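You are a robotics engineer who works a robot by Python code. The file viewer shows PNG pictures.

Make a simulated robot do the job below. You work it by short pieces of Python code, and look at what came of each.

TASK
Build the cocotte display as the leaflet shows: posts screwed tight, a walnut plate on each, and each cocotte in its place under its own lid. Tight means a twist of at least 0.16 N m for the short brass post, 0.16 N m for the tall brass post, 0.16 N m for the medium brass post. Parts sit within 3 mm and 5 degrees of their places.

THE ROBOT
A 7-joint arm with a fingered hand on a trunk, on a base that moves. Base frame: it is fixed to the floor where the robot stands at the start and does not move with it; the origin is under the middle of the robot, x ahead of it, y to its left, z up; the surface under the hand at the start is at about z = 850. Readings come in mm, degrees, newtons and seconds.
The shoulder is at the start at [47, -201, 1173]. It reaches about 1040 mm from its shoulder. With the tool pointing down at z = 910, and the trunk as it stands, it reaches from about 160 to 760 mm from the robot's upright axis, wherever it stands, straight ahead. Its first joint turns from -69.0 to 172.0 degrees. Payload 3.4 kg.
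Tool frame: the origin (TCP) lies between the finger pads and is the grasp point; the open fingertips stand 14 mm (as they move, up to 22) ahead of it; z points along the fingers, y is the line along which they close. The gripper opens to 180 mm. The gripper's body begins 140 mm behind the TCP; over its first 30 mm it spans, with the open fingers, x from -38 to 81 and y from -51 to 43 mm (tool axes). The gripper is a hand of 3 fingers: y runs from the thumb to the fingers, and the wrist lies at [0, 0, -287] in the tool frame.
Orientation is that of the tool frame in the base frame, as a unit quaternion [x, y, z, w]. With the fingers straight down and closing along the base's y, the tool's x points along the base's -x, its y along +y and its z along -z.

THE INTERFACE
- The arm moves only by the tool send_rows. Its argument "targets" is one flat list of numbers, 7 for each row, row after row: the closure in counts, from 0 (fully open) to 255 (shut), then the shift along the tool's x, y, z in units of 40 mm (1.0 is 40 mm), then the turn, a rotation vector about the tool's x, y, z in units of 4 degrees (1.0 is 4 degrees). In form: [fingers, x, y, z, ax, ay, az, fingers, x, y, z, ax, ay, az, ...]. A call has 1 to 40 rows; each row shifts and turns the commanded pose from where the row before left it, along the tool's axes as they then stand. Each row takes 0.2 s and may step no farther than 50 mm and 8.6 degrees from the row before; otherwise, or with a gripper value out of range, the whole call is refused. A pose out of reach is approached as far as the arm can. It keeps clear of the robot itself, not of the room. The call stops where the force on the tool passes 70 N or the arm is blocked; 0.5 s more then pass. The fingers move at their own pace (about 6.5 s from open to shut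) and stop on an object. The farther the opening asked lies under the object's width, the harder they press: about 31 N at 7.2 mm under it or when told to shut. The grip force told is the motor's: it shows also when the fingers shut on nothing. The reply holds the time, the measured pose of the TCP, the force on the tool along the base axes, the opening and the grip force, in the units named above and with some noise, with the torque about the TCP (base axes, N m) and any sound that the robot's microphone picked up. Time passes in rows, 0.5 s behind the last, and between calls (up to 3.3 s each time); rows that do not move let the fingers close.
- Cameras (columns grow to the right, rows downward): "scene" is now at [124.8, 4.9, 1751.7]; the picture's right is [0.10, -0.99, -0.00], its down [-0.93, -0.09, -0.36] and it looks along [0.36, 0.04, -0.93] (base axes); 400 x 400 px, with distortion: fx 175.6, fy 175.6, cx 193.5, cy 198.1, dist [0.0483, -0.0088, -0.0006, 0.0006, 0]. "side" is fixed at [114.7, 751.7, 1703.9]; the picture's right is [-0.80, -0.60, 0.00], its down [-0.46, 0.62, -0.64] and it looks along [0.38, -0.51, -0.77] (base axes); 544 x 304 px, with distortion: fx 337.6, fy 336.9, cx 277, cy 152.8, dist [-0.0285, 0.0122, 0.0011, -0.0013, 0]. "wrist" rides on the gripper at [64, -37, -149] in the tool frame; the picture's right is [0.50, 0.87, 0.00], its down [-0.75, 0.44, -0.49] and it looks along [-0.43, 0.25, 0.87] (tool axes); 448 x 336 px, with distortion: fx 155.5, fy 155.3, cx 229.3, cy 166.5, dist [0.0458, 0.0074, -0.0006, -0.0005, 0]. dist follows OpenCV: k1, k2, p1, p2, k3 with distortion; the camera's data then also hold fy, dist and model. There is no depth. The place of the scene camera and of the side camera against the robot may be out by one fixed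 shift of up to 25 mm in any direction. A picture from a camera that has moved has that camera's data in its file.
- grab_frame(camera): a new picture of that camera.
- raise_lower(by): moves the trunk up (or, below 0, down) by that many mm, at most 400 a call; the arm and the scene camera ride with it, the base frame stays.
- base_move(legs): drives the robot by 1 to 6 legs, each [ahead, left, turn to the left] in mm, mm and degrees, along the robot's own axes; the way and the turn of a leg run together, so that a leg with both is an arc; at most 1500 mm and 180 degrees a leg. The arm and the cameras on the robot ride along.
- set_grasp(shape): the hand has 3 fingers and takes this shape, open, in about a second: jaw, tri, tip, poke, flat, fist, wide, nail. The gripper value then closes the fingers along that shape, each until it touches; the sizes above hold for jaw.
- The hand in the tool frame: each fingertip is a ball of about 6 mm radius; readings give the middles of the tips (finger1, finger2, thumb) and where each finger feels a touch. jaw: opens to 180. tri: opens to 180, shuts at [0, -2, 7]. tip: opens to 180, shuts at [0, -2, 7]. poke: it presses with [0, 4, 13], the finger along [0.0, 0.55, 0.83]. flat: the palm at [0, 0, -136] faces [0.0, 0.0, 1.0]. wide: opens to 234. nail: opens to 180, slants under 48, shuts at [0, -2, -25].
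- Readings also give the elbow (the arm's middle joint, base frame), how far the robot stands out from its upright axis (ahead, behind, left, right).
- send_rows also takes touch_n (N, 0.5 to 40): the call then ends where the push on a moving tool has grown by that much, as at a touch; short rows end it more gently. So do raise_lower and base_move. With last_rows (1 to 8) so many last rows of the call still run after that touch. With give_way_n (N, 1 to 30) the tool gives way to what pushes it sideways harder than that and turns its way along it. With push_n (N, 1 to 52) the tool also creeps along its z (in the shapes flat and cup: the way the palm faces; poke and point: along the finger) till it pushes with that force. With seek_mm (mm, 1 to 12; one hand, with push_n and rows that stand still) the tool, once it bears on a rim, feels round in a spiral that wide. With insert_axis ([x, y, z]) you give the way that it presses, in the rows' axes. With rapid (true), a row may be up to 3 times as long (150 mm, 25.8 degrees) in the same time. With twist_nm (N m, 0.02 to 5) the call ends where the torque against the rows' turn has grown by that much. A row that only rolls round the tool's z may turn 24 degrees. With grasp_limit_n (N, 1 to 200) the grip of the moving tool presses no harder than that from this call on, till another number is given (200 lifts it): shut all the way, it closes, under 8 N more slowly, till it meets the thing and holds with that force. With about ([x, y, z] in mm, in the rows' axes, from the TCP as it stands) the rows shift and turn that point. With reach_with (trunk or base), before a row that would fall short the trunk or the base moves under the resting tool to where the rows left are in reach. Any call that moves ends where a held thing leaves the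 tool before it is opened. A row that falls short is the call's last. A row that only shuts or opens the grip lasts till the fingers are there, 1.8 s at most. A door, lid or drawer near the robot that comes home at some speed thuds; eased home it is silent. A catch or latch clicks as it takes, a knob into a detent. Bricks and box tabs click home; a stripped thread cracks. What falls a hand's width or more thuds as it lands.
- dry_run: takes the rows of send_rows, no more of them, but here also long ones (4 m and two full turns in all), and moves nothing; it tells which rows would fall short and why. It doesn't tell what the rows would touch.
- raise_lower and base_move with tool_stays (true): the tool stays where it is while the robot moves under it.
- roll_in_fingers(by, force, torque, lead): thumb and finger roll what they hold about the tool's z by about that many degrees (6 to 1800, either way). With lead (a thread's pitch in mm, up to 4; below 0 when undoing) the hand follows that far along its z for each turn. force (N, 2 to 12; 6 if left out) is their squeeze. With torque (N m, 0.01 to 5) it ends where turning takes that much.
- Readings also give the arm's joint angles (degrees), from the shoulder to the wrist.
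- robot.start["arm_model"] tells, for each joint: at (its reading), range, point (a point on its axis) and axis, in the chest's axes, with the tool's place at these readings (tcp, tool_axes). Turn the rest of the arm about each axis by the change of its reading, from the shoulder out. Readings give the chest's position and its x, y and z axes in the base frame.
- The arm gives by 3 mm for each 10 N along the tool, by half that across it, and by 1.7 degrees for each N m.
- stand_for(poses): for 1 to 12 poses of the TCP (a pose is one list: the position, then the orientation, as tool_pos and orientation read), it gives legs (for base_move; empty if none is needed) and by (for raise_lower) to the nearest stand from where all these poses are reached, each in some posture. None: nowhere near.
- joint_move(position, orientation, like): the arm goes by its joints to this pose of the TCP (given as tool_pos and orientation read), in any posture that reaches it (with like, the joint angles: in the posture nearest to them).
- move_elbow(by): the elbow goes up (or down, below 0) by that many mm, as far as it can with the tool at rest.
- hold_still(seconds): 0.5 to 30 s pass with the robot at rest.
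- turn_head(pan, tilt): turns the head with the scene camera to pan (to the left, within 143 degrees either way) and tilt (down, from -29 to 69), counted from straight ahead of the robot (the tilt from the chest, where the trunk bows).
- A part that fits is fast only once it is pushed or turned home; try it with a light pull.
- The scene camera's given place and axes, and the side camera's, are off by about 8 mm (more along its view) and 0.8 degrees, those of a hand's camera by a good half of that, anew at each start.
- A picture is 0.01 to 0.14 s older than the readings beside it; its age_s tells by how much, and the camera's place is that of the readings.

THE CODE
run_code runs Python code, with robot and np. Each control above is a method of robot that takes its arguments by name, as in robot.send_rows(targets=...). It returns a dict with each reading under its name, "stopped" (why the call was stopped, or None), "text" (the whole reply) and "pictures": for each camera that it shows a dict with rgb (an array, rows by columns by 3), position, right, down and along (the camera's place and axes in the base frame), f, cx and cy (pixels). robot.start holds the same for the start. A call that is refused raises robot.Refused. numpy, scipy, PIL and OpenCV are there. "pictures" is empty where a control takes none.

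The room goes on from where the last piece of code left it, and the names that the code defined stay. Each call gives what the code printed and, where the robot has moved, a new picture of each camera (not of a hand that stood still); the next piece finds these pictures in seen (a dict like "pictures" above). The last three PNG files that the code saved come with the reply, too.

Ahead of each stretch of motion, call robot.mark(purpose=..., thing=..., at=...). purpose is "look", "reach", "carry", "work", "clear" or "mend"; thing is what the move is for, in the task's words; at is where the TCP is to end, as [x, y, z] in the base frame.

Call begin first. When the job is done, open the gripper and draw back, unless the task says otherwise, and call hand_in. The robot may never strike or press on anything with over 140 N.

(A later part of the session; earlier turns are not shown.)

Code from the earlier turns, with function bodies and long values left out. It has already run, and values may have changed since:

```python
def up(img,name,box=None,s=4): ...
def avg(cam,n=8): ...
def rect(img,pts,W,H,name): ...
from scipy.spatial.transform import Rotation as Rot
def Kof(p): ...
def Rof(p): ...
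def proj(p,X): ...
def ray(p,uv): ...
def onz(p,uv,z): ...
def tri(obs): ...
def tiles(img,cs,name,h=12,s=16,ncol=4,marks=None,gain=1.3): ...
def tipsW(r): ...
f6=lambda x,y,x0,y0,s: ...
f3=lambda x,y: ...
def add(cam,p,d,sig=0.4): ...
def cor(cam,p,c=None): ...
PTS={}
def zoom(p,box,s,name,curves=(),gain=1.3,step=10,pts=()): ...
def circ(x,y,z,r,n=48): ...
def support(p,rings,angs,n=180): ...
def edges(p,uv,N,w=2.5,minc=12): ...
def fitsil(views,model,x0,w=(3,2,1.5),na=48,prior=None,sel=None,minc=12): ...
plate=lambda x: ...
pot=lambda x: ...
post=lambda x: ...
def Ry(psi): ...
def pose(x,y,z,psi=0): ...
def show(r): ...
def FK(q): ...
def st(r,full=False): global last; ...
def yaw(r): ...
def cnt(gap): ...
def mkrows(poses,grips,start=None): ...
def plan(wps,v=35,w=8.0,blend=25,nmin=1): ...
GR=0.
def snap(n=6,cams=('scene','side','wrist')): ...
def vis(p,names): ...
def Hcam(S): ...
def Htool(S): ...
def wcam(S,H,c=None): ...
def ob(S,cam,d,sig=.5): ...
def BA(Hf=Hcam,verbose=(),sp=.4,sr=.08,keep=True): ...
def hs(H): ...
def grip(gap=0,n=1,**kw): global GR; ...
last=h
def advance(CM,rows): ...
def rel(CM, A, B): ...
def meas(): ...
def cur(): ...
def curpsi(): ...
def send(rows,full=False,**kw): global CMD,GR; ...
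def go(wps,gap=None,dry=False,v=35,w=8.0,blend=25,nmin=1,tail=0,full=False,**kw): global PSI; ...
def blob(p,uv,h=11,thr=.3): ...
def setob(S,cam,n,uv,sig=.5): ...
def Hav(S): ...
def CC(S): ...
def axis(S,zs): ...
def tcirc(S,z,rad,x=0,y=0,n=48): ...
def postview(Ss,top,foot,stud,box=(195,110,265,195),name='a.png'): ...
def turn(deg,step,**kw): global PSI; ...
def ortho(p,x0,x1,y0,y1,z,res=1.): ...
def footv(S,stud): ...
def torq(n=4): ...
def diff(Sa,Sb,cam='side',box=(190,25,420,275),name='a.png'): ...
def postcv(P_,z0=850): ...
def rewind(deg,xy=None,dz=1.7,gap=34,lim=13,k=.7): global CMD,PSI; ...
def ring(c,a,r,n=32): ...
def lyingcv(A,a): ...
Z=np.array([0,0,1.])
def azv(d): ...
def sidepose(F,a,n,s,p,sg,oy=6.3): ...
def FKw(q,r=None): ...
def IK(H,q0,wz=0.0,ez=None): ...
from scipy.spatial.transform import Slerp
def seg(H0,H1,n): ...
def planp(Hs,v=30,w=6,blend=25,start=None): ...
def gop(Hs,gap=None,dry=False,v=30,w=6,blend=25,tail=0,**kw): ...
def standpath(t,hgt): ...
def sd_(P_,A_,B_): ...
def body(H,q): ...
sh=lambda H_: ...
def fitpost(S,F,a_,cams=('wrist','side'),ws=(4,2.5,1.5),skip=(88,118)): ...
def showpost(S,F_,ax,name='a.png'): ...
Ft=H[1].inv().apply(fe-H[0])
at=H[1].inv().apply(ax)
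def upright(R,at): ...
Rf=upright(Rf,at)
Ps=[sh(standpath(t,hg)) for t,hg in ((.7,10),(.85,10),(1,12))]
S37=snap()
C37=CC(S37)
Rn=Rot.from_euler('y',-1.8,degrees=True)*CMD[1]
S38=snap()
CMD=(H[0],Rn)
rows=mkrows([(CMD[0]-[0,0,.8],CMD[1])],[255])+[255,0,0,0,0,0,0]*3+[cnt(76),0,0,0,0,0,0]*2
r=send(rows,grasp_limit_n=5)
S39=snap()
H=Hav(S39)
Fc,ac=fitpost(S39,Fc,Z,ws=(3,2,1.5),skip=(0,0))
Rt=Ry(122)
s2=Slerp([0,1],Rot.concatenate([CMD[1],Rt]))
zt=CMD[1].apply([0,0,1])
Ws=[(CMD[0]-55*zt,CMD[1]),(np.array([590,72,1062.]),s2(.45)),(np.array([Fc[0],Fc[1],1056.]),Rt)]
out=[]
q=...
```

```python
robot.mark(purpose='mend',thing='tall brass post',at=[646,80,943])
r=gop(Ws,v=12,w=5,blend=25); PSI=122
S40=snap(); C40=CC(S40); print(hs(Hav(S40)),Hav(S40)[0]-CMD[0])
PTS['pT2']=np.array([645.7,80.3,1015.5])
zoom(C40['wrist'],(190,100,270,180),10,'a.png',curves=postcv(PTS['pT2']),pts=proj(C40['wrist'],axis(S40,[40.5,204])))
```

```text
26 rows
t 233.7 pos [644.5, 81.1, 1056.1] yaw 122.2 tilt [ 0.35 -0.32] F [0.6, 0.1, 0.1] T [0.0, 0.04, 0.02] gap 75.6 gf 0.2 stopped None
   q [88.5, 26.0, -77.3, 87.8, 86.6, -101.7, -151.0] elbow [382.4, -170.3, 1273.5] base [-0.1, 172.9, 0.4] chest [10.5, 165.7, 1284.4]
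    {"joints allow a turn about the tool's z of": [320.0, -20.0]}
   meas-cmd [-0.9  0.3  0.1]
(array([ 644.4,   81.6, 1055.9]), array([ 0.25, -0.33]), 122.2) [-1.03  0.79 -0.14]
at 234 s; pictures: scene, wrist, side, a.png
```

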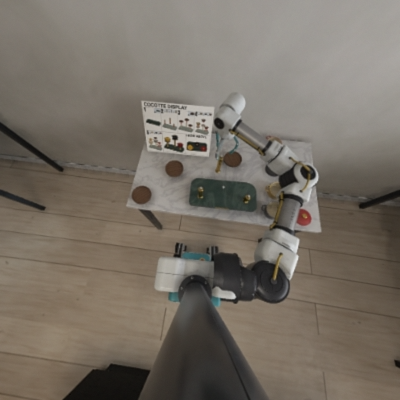

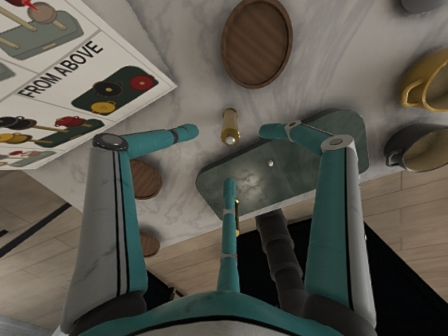

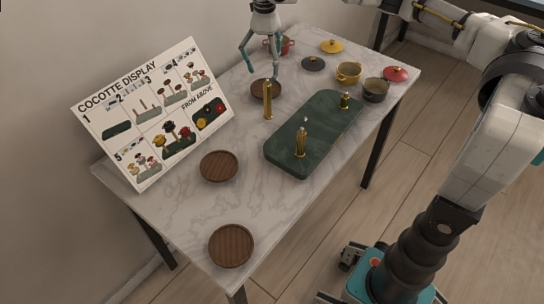

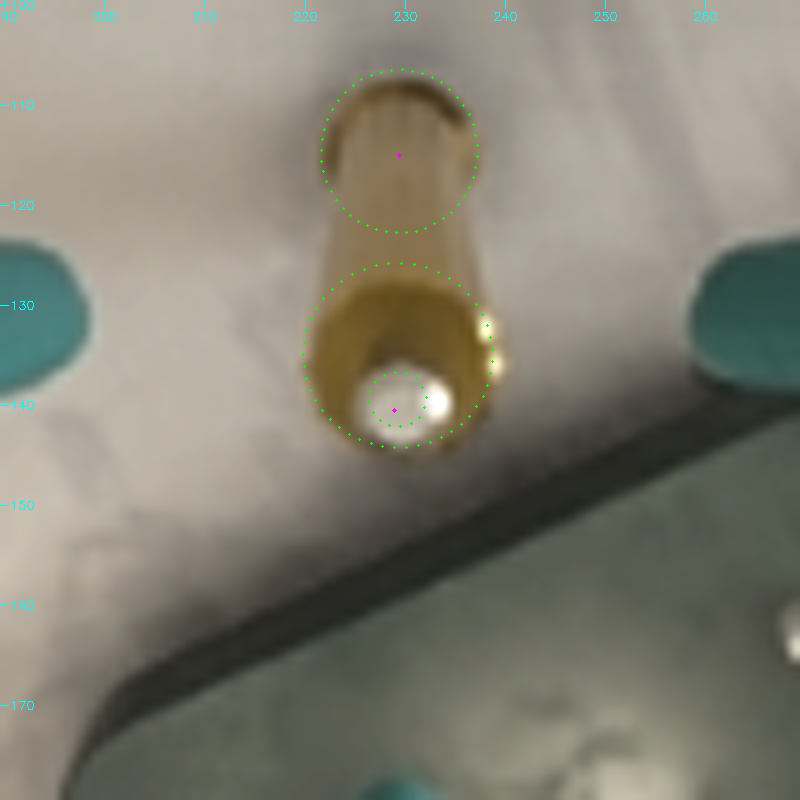

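```python
PTS['pT2']=onz(C40['wrist'],(229.6,140.5),1015.5)[0]; print(PTS['pT2'])
OFF=np.array([-.6,.3,0]); t=PTS['pT2']-OFF
r=go([(t[0],t[1],943,122)],gap=62,v=12)
S41=snap(); C41=CC(S41); print(hs(Hav(S41)),r['fingertips'])
zoom(C41['wrist'],(190,110,270,210),9,'a.png',curves=postcv(PTS['pT2']),pts=proj(C41['wrist'],axis(S41,[-72.5,91])))
```

```text
[ 644.3    80.58 1015.5 ]
12 rows
t 236.4 pos [645.2, 78.8, 941.8] yaw 122.2 tilt [ 0.35 -0.32] F [-0.3, -0.4, -0.6] T [0.02, 0.0, -0.01] gap 63.4 gf 0.0 stopped None
   q [80.1, 26.6, -81.9, 87.7, 79.4, -93.0, -151.9] elbow [377.7, -173.0, 1222.8] base [-0.1, 172.9, 0.4] chest [10.4, 165.7, 1284.5]
    {"joints allow a turn about the tool's z of": [330.0, -20.0]}
   meas-cmd [ 0.3 -1.5 -1.2]
(array([645.2,  79.8, 942.4]), array([ 0.27, -0.36]), 122.2) [[31.9, 17.9, 7.2], [-32.7, 17.7, 7.2], [0.1, -38.0, 6.9]]
at 236 s; pictures: scene, wrist, side, a.png
```

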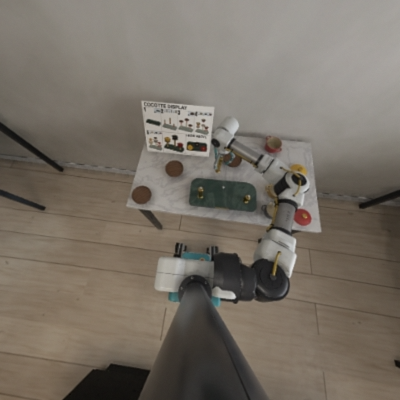

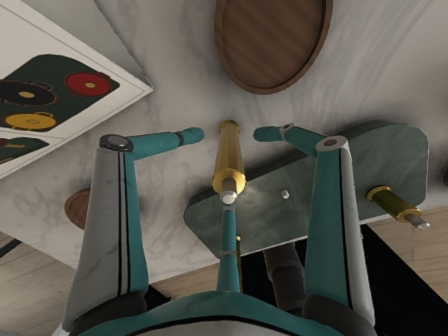

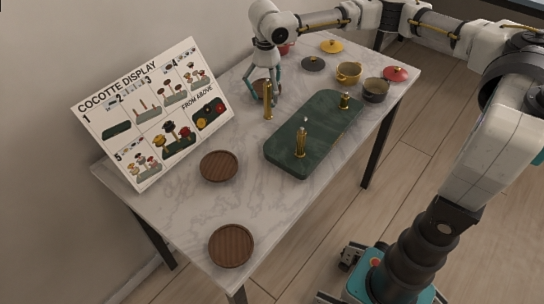

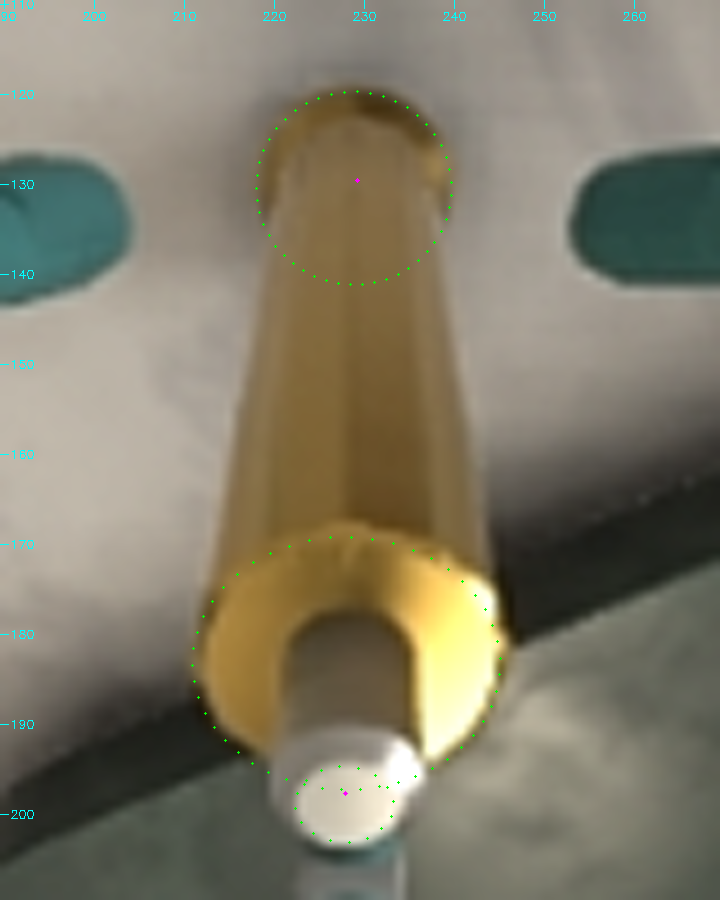

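```python
r=grip(0,3,grasp_limit_n=26)
S42=snap(); print(hs(Hav(S42)))
if len(r.get('touch',[]))==3 and 21<r['finger_gap']<27:
    robot.mark(purpose='carry',thing='tall brass post',at=[512,43,981])
    p=CMD[0]
    r=go([(p[0],p[1],1012,122),(512,43.2,1012,147),(512,43.2,997,147)],v=20,blend=20,tail=2)
    S43=snap(); print(hs(Hav(S43)))
    postview([S42,S43],-73.5,92.4,'sM',box=(195,115,265,210))
    C43=CC(S43); V=vis(C43['wrist'],['qL','qR']); print(V); tiles(S43['wrist']['rgb'],[v[1] for v in V],'b.png',ncol=2)
```

```text
t 239.2 pos [645.5, 80.1, 941.8] yaw 122.2 tilt [ 0.35 -0.32] F [-0.2, -0.3, 0.2] T [-0.03, 0.04, 0.01] gap 25.2 gf 26.4 stopped None
   q [80.1, 26.6, -81.9, 87.7, 79.4, -93.0, -151.9] elbow [377.7, -173.0, 1222.8] base [-0.1, 172.9, 0.4] chest [10.6, 165.7, 1284.4]
    {'mean force': [-0.04, -0.01, 0.08], 'touch': [[12.2, 7.2, 5.7], [-11.7, 7.3, 6.3], [0.3, -11.9, 6.0]], "joints allow a turn about the tool's z of": [330.0, -20.0]}
   tips [[13.7, 9.0, 6.1], [-14.6, 9.3, 5.7], [0.0, -15.4, 4.9]]
(array([645.2,  80.5, 941.6]), array([ 0.29, -0.37]), 122.2)
14 rows
t 242.4 pos [512.0, 42.8, 996.9] yaw 146.8 tilt [ 0.33 -0.1 ] F [-0.1, 0.5, -2.7] T [0.01, 0.02, 0.03] gap 25.3 gf 25.9 stopped None
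   q [81.1, 42.8, -78.1, 119.8, 85.6, -98.3, -160.8] elbow [325.5, -267.2, 1237.7] base [-0.2, 172.9, 0.4] chest [9.3, 164.1, 1284.2]
    {'mean force': [0.43, -0.06, -2.88], 'touch': [[10.2, 8.1, 6.4], [-12.4, 7.7, 5.2], [0.1, -11.8, 5.4]], "joints allow a turn about the tool's z of": [330.0, -10.0]}
   meas-cmd [ 0.  -0.4 -0.1]
(array([511.8,  43.7, 996.8]), array([ 0.36, -0.12]), 146.8)
[('qL', array([127.1 , 208.14])), ('qR', array([319.71, 177.73]))]
at 242 s; pictures: scene, wrist, side, a.png, b.png
```

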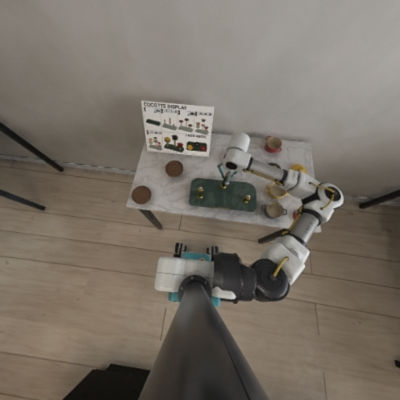

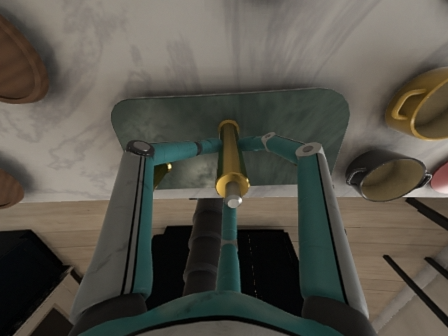

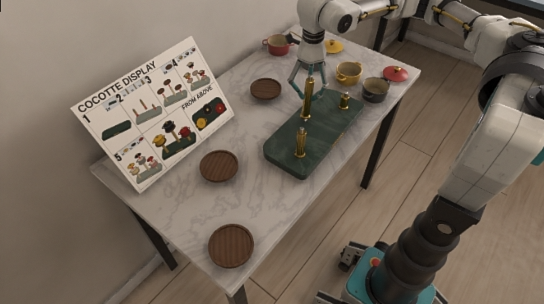

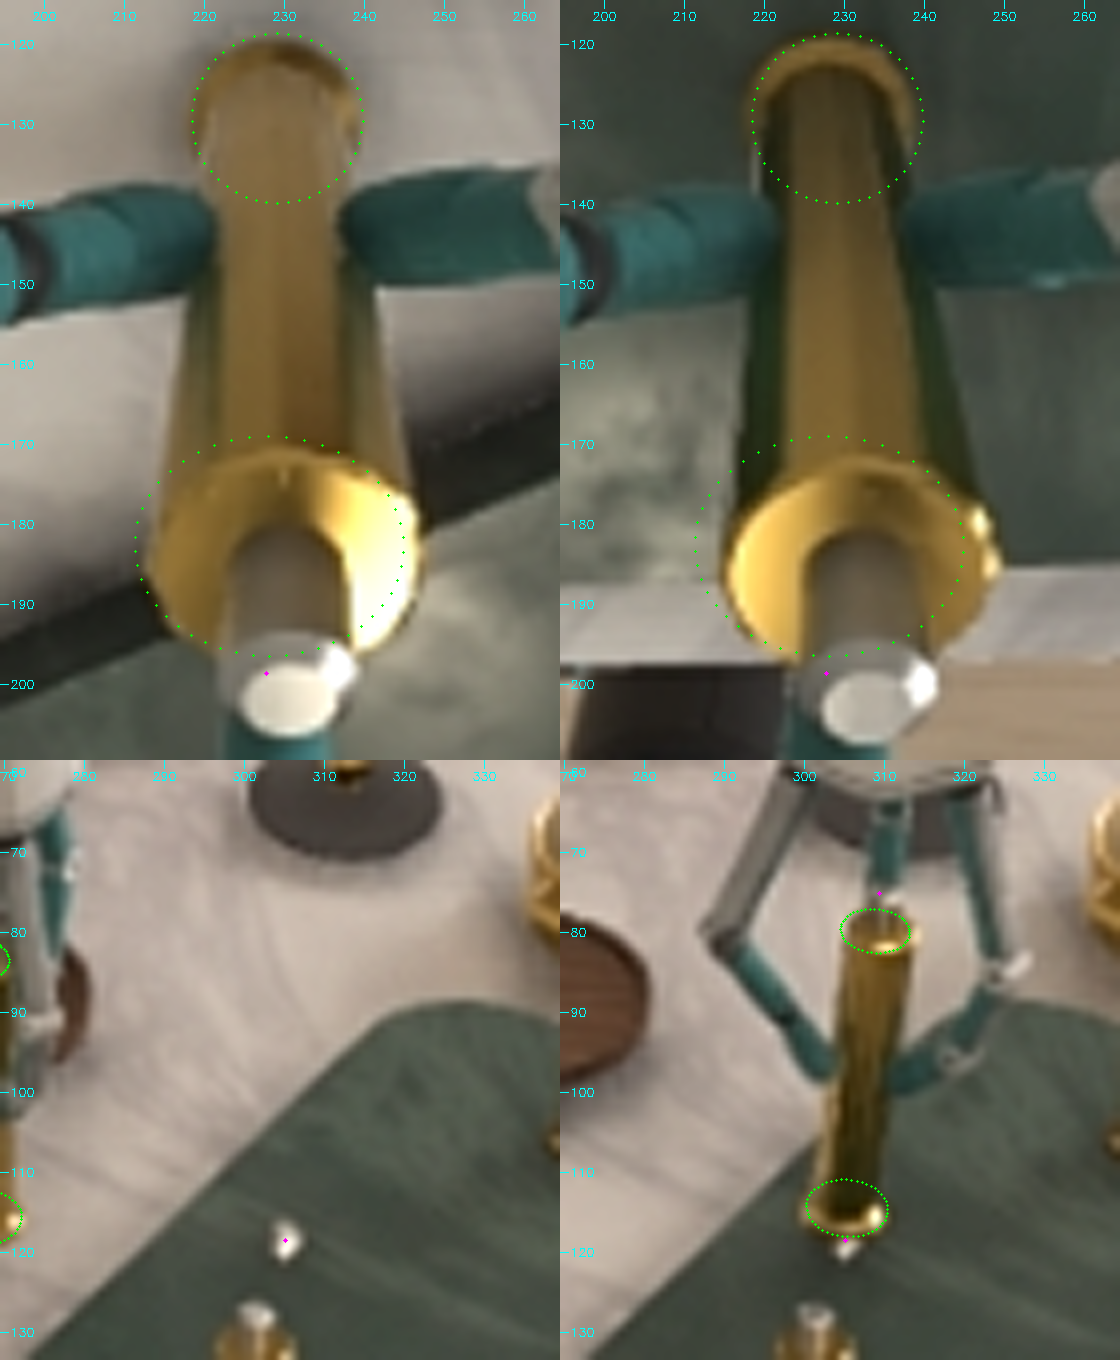

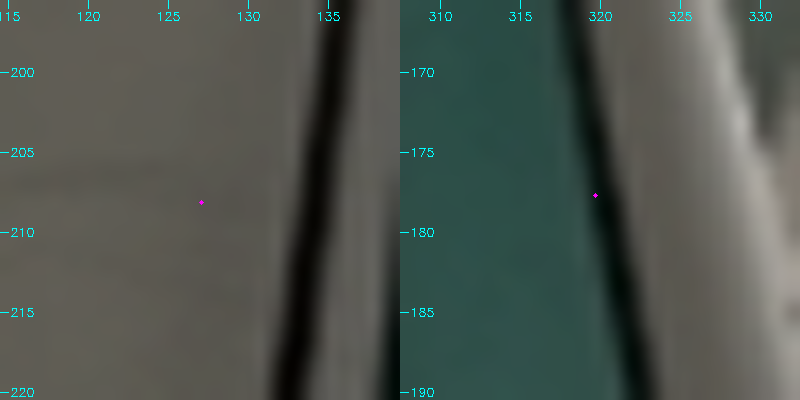

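```python
dR=Rot.from_euler('xy',[-.7,.7],degrees=True); ft=CMD[0]-[0,0,92]
pn=ft+dR.apply([0,0,92])+[-.3,-1.5,0]; Rn=dR*CMD[1]
r=gop([(pn-[0,0,5],Rn),(pn-[0,0,21],Rn)],v=2.2,w=.5,blend=2,touch_n=3)
S44=snap(); print(hs(Hav(S44)))
if Hav(S44)[0][2]>983.5:
    r=send([GR,0,0,0,0,0,0]*5,push_n=6,seek_mm=4)
S45=snap(); print(hs(Hav(S45)))
postview([S44,S45],-73.5,92.4,'sM',box=(195,115,265,210))
```

```text
13 rows
t 245.0 pos [512.5, 43.8, 981.5] yaw 146.8 tilt [-0.2  -0.66] F [1.6, 0.2, -3.9] T [0.01, 0.0, -0.02] gap 25.3 gf 26.2 stopped stopped in row 10: the force on the tool changed by as much as was asked; the commanded pose now lies on the row's line, as far along as the tool got
   q [80.0, 42.3, -79.0, 119.0, 84.2, -97.9, -161.1] elbow [328.9, -264.6, 1229.7] base [-0.2, 172.9, 0.4] chest [9.8, 164.4, 1284.2]
    {'touch': [[11.4, 7.4, 5.7], [-12.2, 7.6, 5.4], [0.1, -11.7, 5.9]], "joints allow a turn about the tool's z of": [330.0, -10.0], 'stopped in row 10': "the force on the tool changed by as much as was asked; the commanded pose now lies on the row's line, as far along as the tool got"}
(array([512.7,  43.9, 981.4]), array([-0.22, -0.68]), 146.8)
(array([512.7,  43.9, 981.4]), array([-0.22, -0.68]), 146.8)
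at 245 s; pictures: scene, wrist, side, a.png
```

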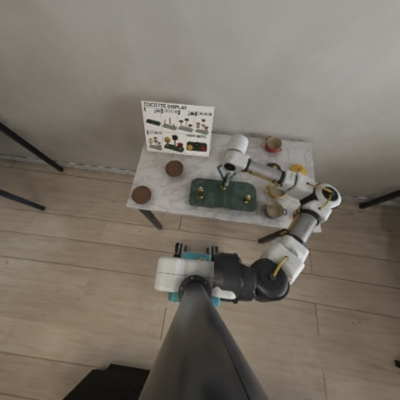

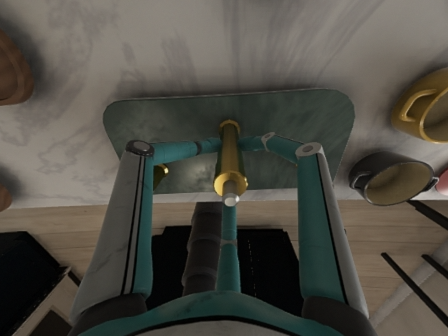

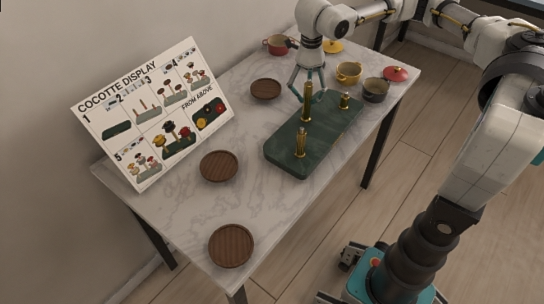

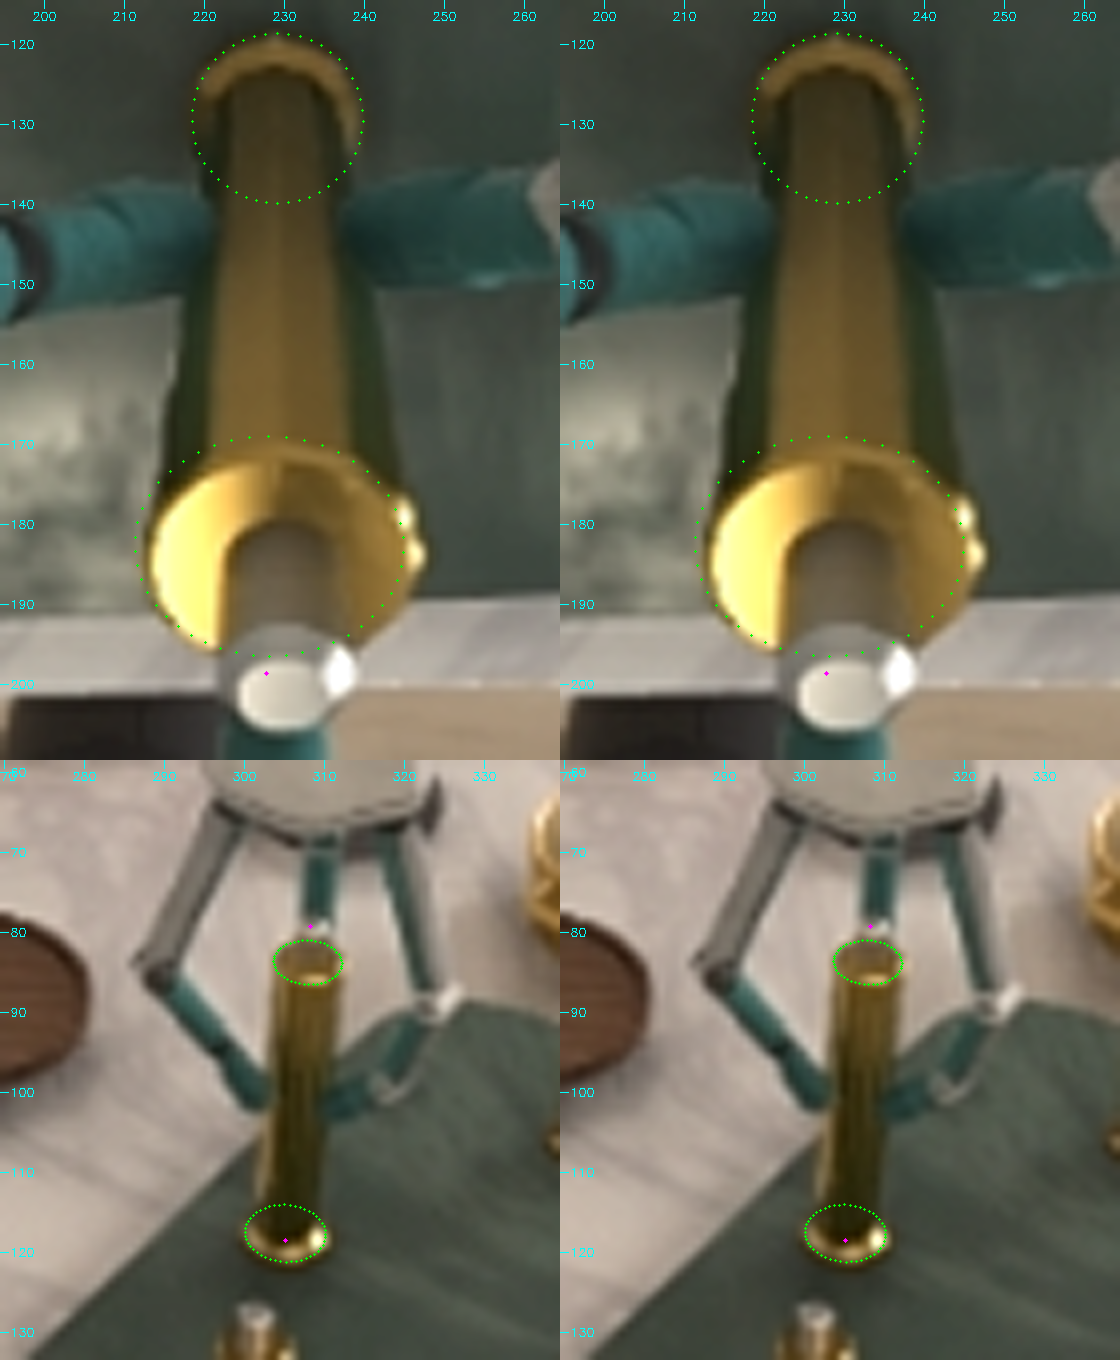

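```python
robot.mark(purpose='work',thing='tall brass post',at=[512,43,974])
H=Hav(S45); CMD=H; z=H[1].apply([0,0,1]); R1=Rot.from_rotvec(.8*np.cross(z,[0,0,-1]))*H[1]
rows=mkrows([(H[0]+[-.3,-.6,0],R1*Rot.from_euler('z',8,degrees=True))],[255])+[255,0,0,0,0,0,310/21/4]*21
r=send(rows,push_n=4,twist_nm=0.12,grasp_limit_n=13); PSI=147-318; PSI=curpsi(); TOT=146.8-PSI
S46=snap(); print(TOT,hs(Hav(S46))); postview([S45,S46],-73.5,92.4,'sM',box=(195,115,265,210))
```

```text
t 250.1 pos [513.5, 44.0, 978.8] yaw -171.2 tilt [-0.2  -0.36] F [-1.5, 4.1, 2.0] T [0.07, -0.01, 0.04] gap 25.0 gf 12.5 stopped None
   q [64.6, 38.1, -60.9, 118.8, 76.8, -110.3, 154.4] elbow [319.3, -242.3, 1156.4] base [-0.1, 172.9, 0.4] chest [9.8, 166.8, 1284.2]
    {'touch': [[11.9, 6.7, 6.5], [-12.3, 7.6, 5.8], [0.8, -13.7, 6.6]], "joints allow a turn about the tool's z of": [20.0, -320.0]}
318.0 (array([513. ,  43.6, 979.4]), array([-0.23, -0.29]), -171.2)
at 250 s; pictures: scene, wrist, side, a.png
```

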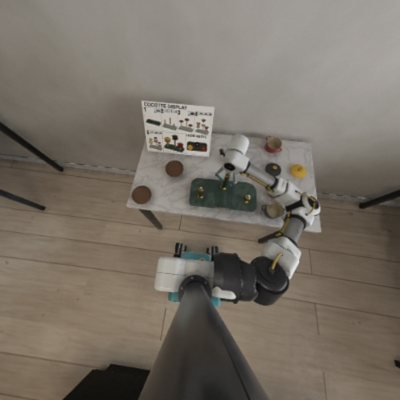

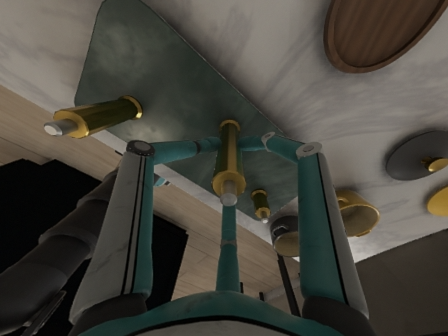

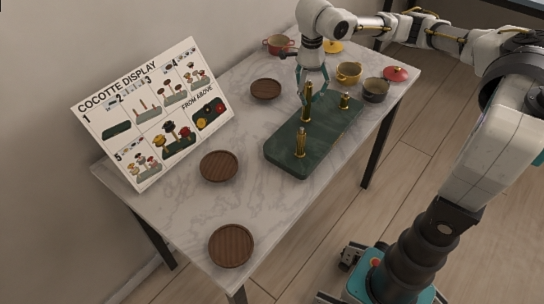

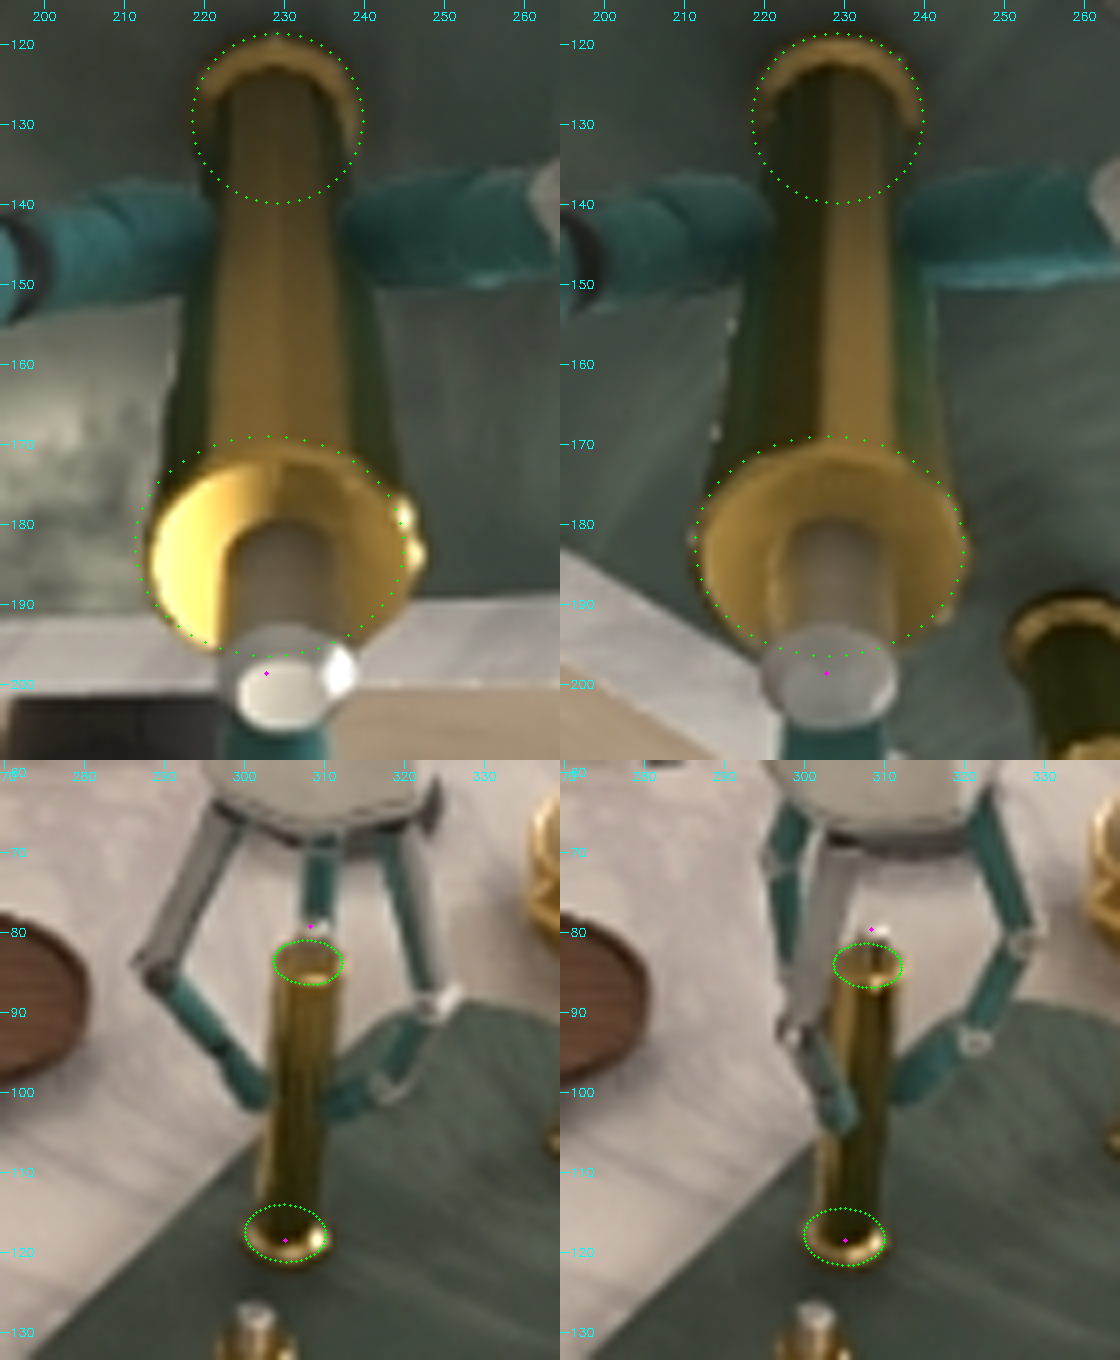

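```python
xyM=(512.2,43.8); SS=[]
for i in range(3):
    r=rewind(305,xyM,dz=2.3,gap=37)
    if len(r.get('touch',[]))<3 or not 21<r['finger_gap']<27: print('grip?'); break
    p0=PSI; r=turn(305,15,push_n=4,twist_nm=0.12); TOT+=p0-PSI
    S=snap(); SS.append(S); print(i,TOT,hs(Hav(S)))
    if r['stopped'] or r['elbow'][2]<1090 or abs(hs(Hav(S))[1]).max()>1.2: break
postview([SS[0],SS[-1]],-73.5,92.4,'sM',box=(195,115,265,210))
```

```text
t 256.1 pos [511.4, 41.7, 980.1] yaw 133.8 tilt [-0.11  0.04] F [1.3, 0.2, -0.4] T [0.02, -0.01, 0.01] gap 23.9 gf 13.1 stopped None
   q [81.5, 43.2, -81.1, 119.5, 84.9, -95.7, -148.2] elbow [324.8, -270.3, 1238.4] base [-0.1, 172.9, 0.4] chest [10.4, 165.5, 1283.3]
    {'mean force': [1.42, 0.21, 0.09], 'touch': [[10.9, 7.2, 7.3], [-10.5, 6.1, 6.8], [-0.1, -14.9, 6.9]], "joints allow a turn about the tool's z of": [320.0, -20.0]}
   meas-cmd [-1.  -2.  -1.6]
t 261.1 pos [512.1, 41.2, 978.8] yaw -171.2 tilt [0.11 0.01] F [-0.1, -1.2, 4.6] T [-0.04, -0.04, 0.01] gap 23.9 gf 12.8 stopped None
   q [67.1, 39.5, -64.4, 119.2, 77.9, -107.4, 154.8] elbow [319.2, -254.3, 1167.7] base [-0.1, 172.9, 0.4] chest [8.2, 163.3, 1283.2]
    {'touch': [[11.8, 5.8, 6.7], [-10.8, 5.8, 7.3], [-0.5, -13.4, 5.7]], "joints allow a turn about the tool's z of": [20.0, -320.0]}
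PSI -171.2
0 623.0 (array([512.2,  41.9, 978.7]), array([ 0.12, -0.03]), -171.1)
t 266.8 pos [511.7, 43.5, 978.5] yaw 134.2 tilt [-0.34 -0.23] F [1.1, -0.5, -0.2] T [-0.02, 0.0, 0.0] gap 22.1 gf 8.9 stopped None
   q [80.8, 42.8, -80.6, 119.2, 84.5, -96.2, -148.5] elbow [328.2, -269.1, 1233.5] base [-0.1, 172.9, 0.4] chest [10.0, 165.2, 1284.9]
    {'mean force': [1.41, 0.31, -0.3], 'touch': [[12.4, 7.2, 8.0], [-11.3, 6.2, 6.8], [0.2, -13.1, 7.7]], "joints allow a turn about the tool's z of": [320.0, -20.0]}
   meas-cmd [-0.5  0.3 -2.5]
t 271.7 pos [511.4, 43.5, 976.6] yaw -170.7 tilt [-0.22 -0.13] F [-1.2, -1.3, 2.2] T [-0.03, -0.02, 0.02] gap 22.6 gf 13.0 stopped None
   q [66.0, 38.8, -63.3, 118.9, 77.5, -108.4, 154.3] elbow [321.9, -250.9, 1161.1] base [-0.2, 172.9, 0.4] chest [8.1, 164.4, 1283.8]
    {'touch': [[13.4, 7.2, 6.7], [-11.1, 6.1, 7.1], [-0.3, -12.7, 6.4]], "joints allow a turn about the tool's z of": [20.0, -320.0]}
PSI -170.7
1 927.5 (array([511.5,  43.9, 976.4]), array([-0.3 , -0.16]), -170.7)
t 277.5 pos [511.7, 42.3, 977.1] yaw 133.9 tilt [0. 0.] F [-0.2, -1.0, 1.0] T [-0.04, 0.0, 0.0] gap 24.6 gf 8.7 stopped None
   q [81.0, 43.1, -81.1, 119.3, 84.4, -95.6, -148.4] elbow [323.1, -268.5, 1237.6] base [-0.1, 172.9, 0.4] chest [8.6, 164.5, 1283.8]
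    {'mean force': [0.13, -0.64, -0.21], 'touch': [[11.9, 5.3, 7.0], [-11.9, 6.7, 6.6], [-0.4, -13.6, 6.3]], "joints allow a turn about the tool's z of": [320.0, -20.0]}
   meas-cmd [-0.3 -1.5 -1.6]
t 282.4 pos [512.4, 43.2, 974.5] yaw -170.5 tilt [0.34 0.03] F [-0.6, -2.5, 2.8] T [-0.03, -0.01, 0.04] gap 25.5 gf 12.8 stopped None
   q [65.8, 39.1, -63.5, 119.3, 76.8, -107.9, 154.2] elbow [319.2, -249.9, 1161.8] base [-0.2, 172.9, 0.4] chest [8.1, 164.0, 1283.8]
    {'touch': [[11.5, 6.7, 6.3], [-12.1, 6.0, 7.2], [-0.1, -12.7, 6.6]], "joints allow a turn about the tool's z of": [20.0, -320.0]}
PSI -170.5
2 1232.3 (array([512. ,  43.4, 974.2]), array([ 0.32, -0.01]), -170.5)
at 282 s; pictures: scene, wrist, side, a.png
```

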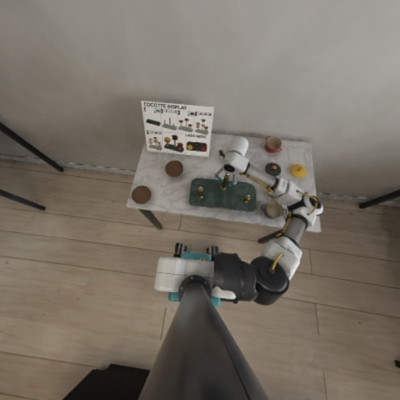

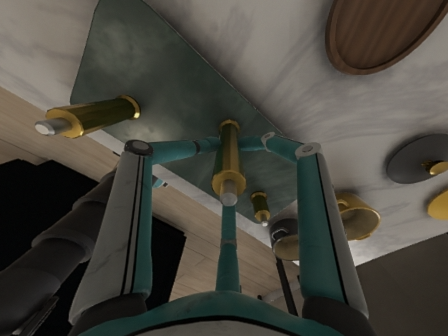

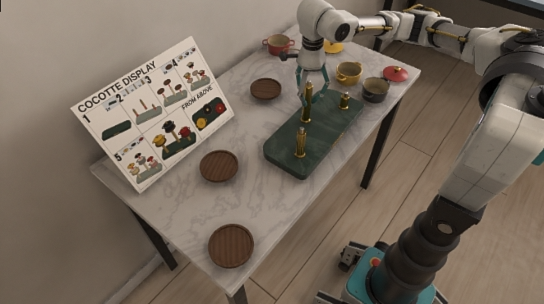

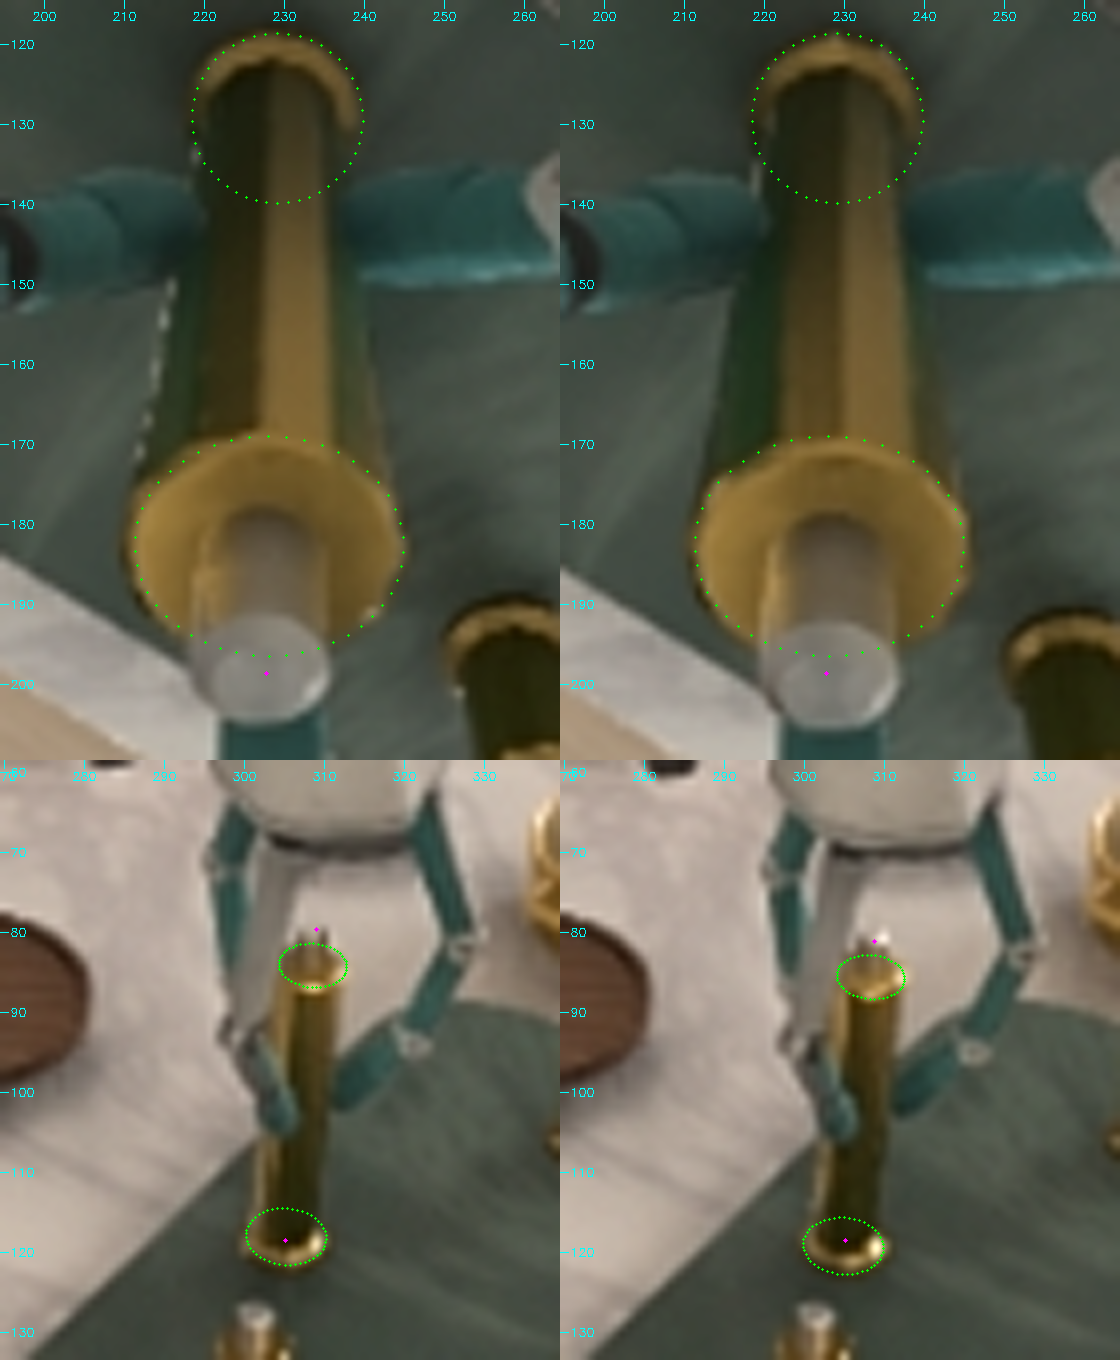

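```python
S47=SS[-1]
r=rewind(290,xyM,dz=2.3,gap=37)
p0=PSI; r=turn(290,8,push_n=4,twist_nm=0.12); TOT+=p0-PSI; print(TOT)
if r['stopped']: torq(3)
```

```text
t 288.1 pos [512.6, 43.7, 973.7] yaw 119.1 tilt [-0.27 -0.24] F [1.5, -0.4, 0.7] T [0.0, -0.03, 0.0] gap 22.8 gf 9.2 stopped None
   q [80.3, 42.8, -80.6, 119.0, 84.1, -95.9, -133.6] elbow [323.2, -264.4, 1231.6] base [-0.1, 172.9, 0.4] chest [8.0, 164.8, 1285.2]
    {'mean force': [1.41, -0.07, 0.17], 'touch': [[13.3, 6.8, 7.1], [-10.7, 5.6, 6.5], [0.3, -12.9, 7.4]], "joints allow a turn about the tool's z of": [310.0, -30.0]}
   meas-cmd [ 0.5  0.  -2.8]
t 294.3 pos [512.6, 41.8, 974.2] yaw -88.1 tilt [-0.24  0.08] F [-0.6, -1.9, 0.7] T [0.02, -0.04, 0.12] gap 22.6 gf 13.1 stopped stopped in row 28: the torque grew by the amount asked; the commanded pose is now the measured one
   q [70.3, 40.8, -69.0, 119.0, 79.6, -103.9, 72.3] elbow [319.6, -259.9, 1184.9] base [-0.2, 172.9, 0.4] chest [8.3, 164.5, 1284.5]
    {'touch': [[12.3, 6.2, 7.1], [-9.8, 7.0, 6.3], [-0.2, -12.8, 7.5]], "joints allow a turn about the tool's z of": [100.0, -240.0], 'stopped in row 28': 'the torque grew by the amount asked; the commanded pose is now the measured one'}
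PSI -88.1
1439.8999999999999
Tz [0.11, 0.15, 0.12] mean T [0.0, -0.013, 0.127] F [-0.1 -1.6  1.1]
at 296 s; pictures: scene, wrist, side
```

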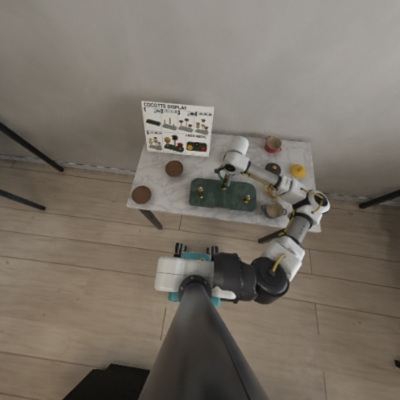

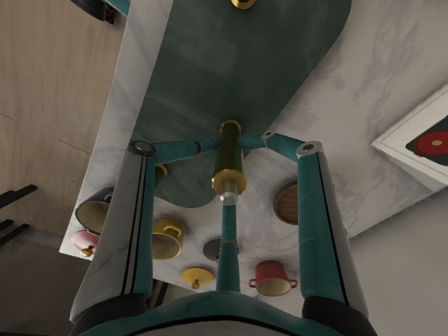

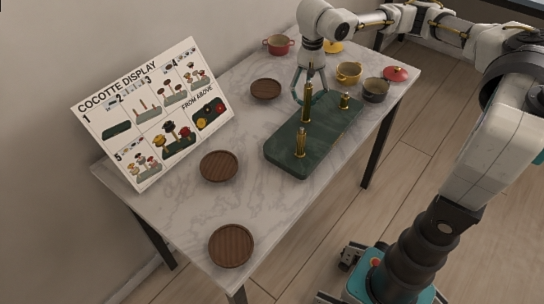

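```python
r=turn(30,1.5,twist_nm=0.15,grasp_limit_n=22)
torq(3)
S48=snap(); print(hs(Hav(S48))); postview([S47,S48],-73.5,92.4,'sM',box=(195,115,265,210))
C47=CC(S47); V=vis(C47['wrist'],['qL','qR','kK']); print(V); tiles(S47['wrist']['rgb'],[v[1] for v in V],'b.png',ncol=3)
```

```text
t 299.5 pos [510.7, 41.3, 974.1] yaw -97.9 tilt [-0.39  0.27] F [-1.4, 1.0, 0.5] T [0.05, 0.0, 0.27] gap 23.3 gf 22.0 stopped stopped in row 8: the torque grew by the amount asked; the commanded pose is now the measured one
   q [72.2, 41.6, -71.3, 119.1, 80.7, -101.9, 82.2] elbow [322.8, -260.8, 1196.4] base [-0.1, 172.9, 0.4] chest [9.4, 166.1, 1286.9]
    {'touch': [[12.7, 7.7, 7.5], [-10.2, 6.7, 5.7], [-0.4, -13.0, 6.1]], "joints allow a turn about the tool's z of": [90.0, -250.0], 'stopped in row 8': 'the torque grew by the amount asked; the commanded pose is now the measured one'}
PSI -97.9
Tz [0.31, 0.31, 0.26] mean T [0.043, -0.013, 0.293] F [-0.87  0.7   0.53]
(array([511.3,  42.3, 974.2]), array([-0.35,  0.3 ]), -97.8)
[('qL', array([ 40.29, 127.87])), ('qR', array([264.64, 224.09])), ('kK', array([439.39, 167.77]))]
at 301 s; pictures: scene, wrist, side, a.png, b.png
```

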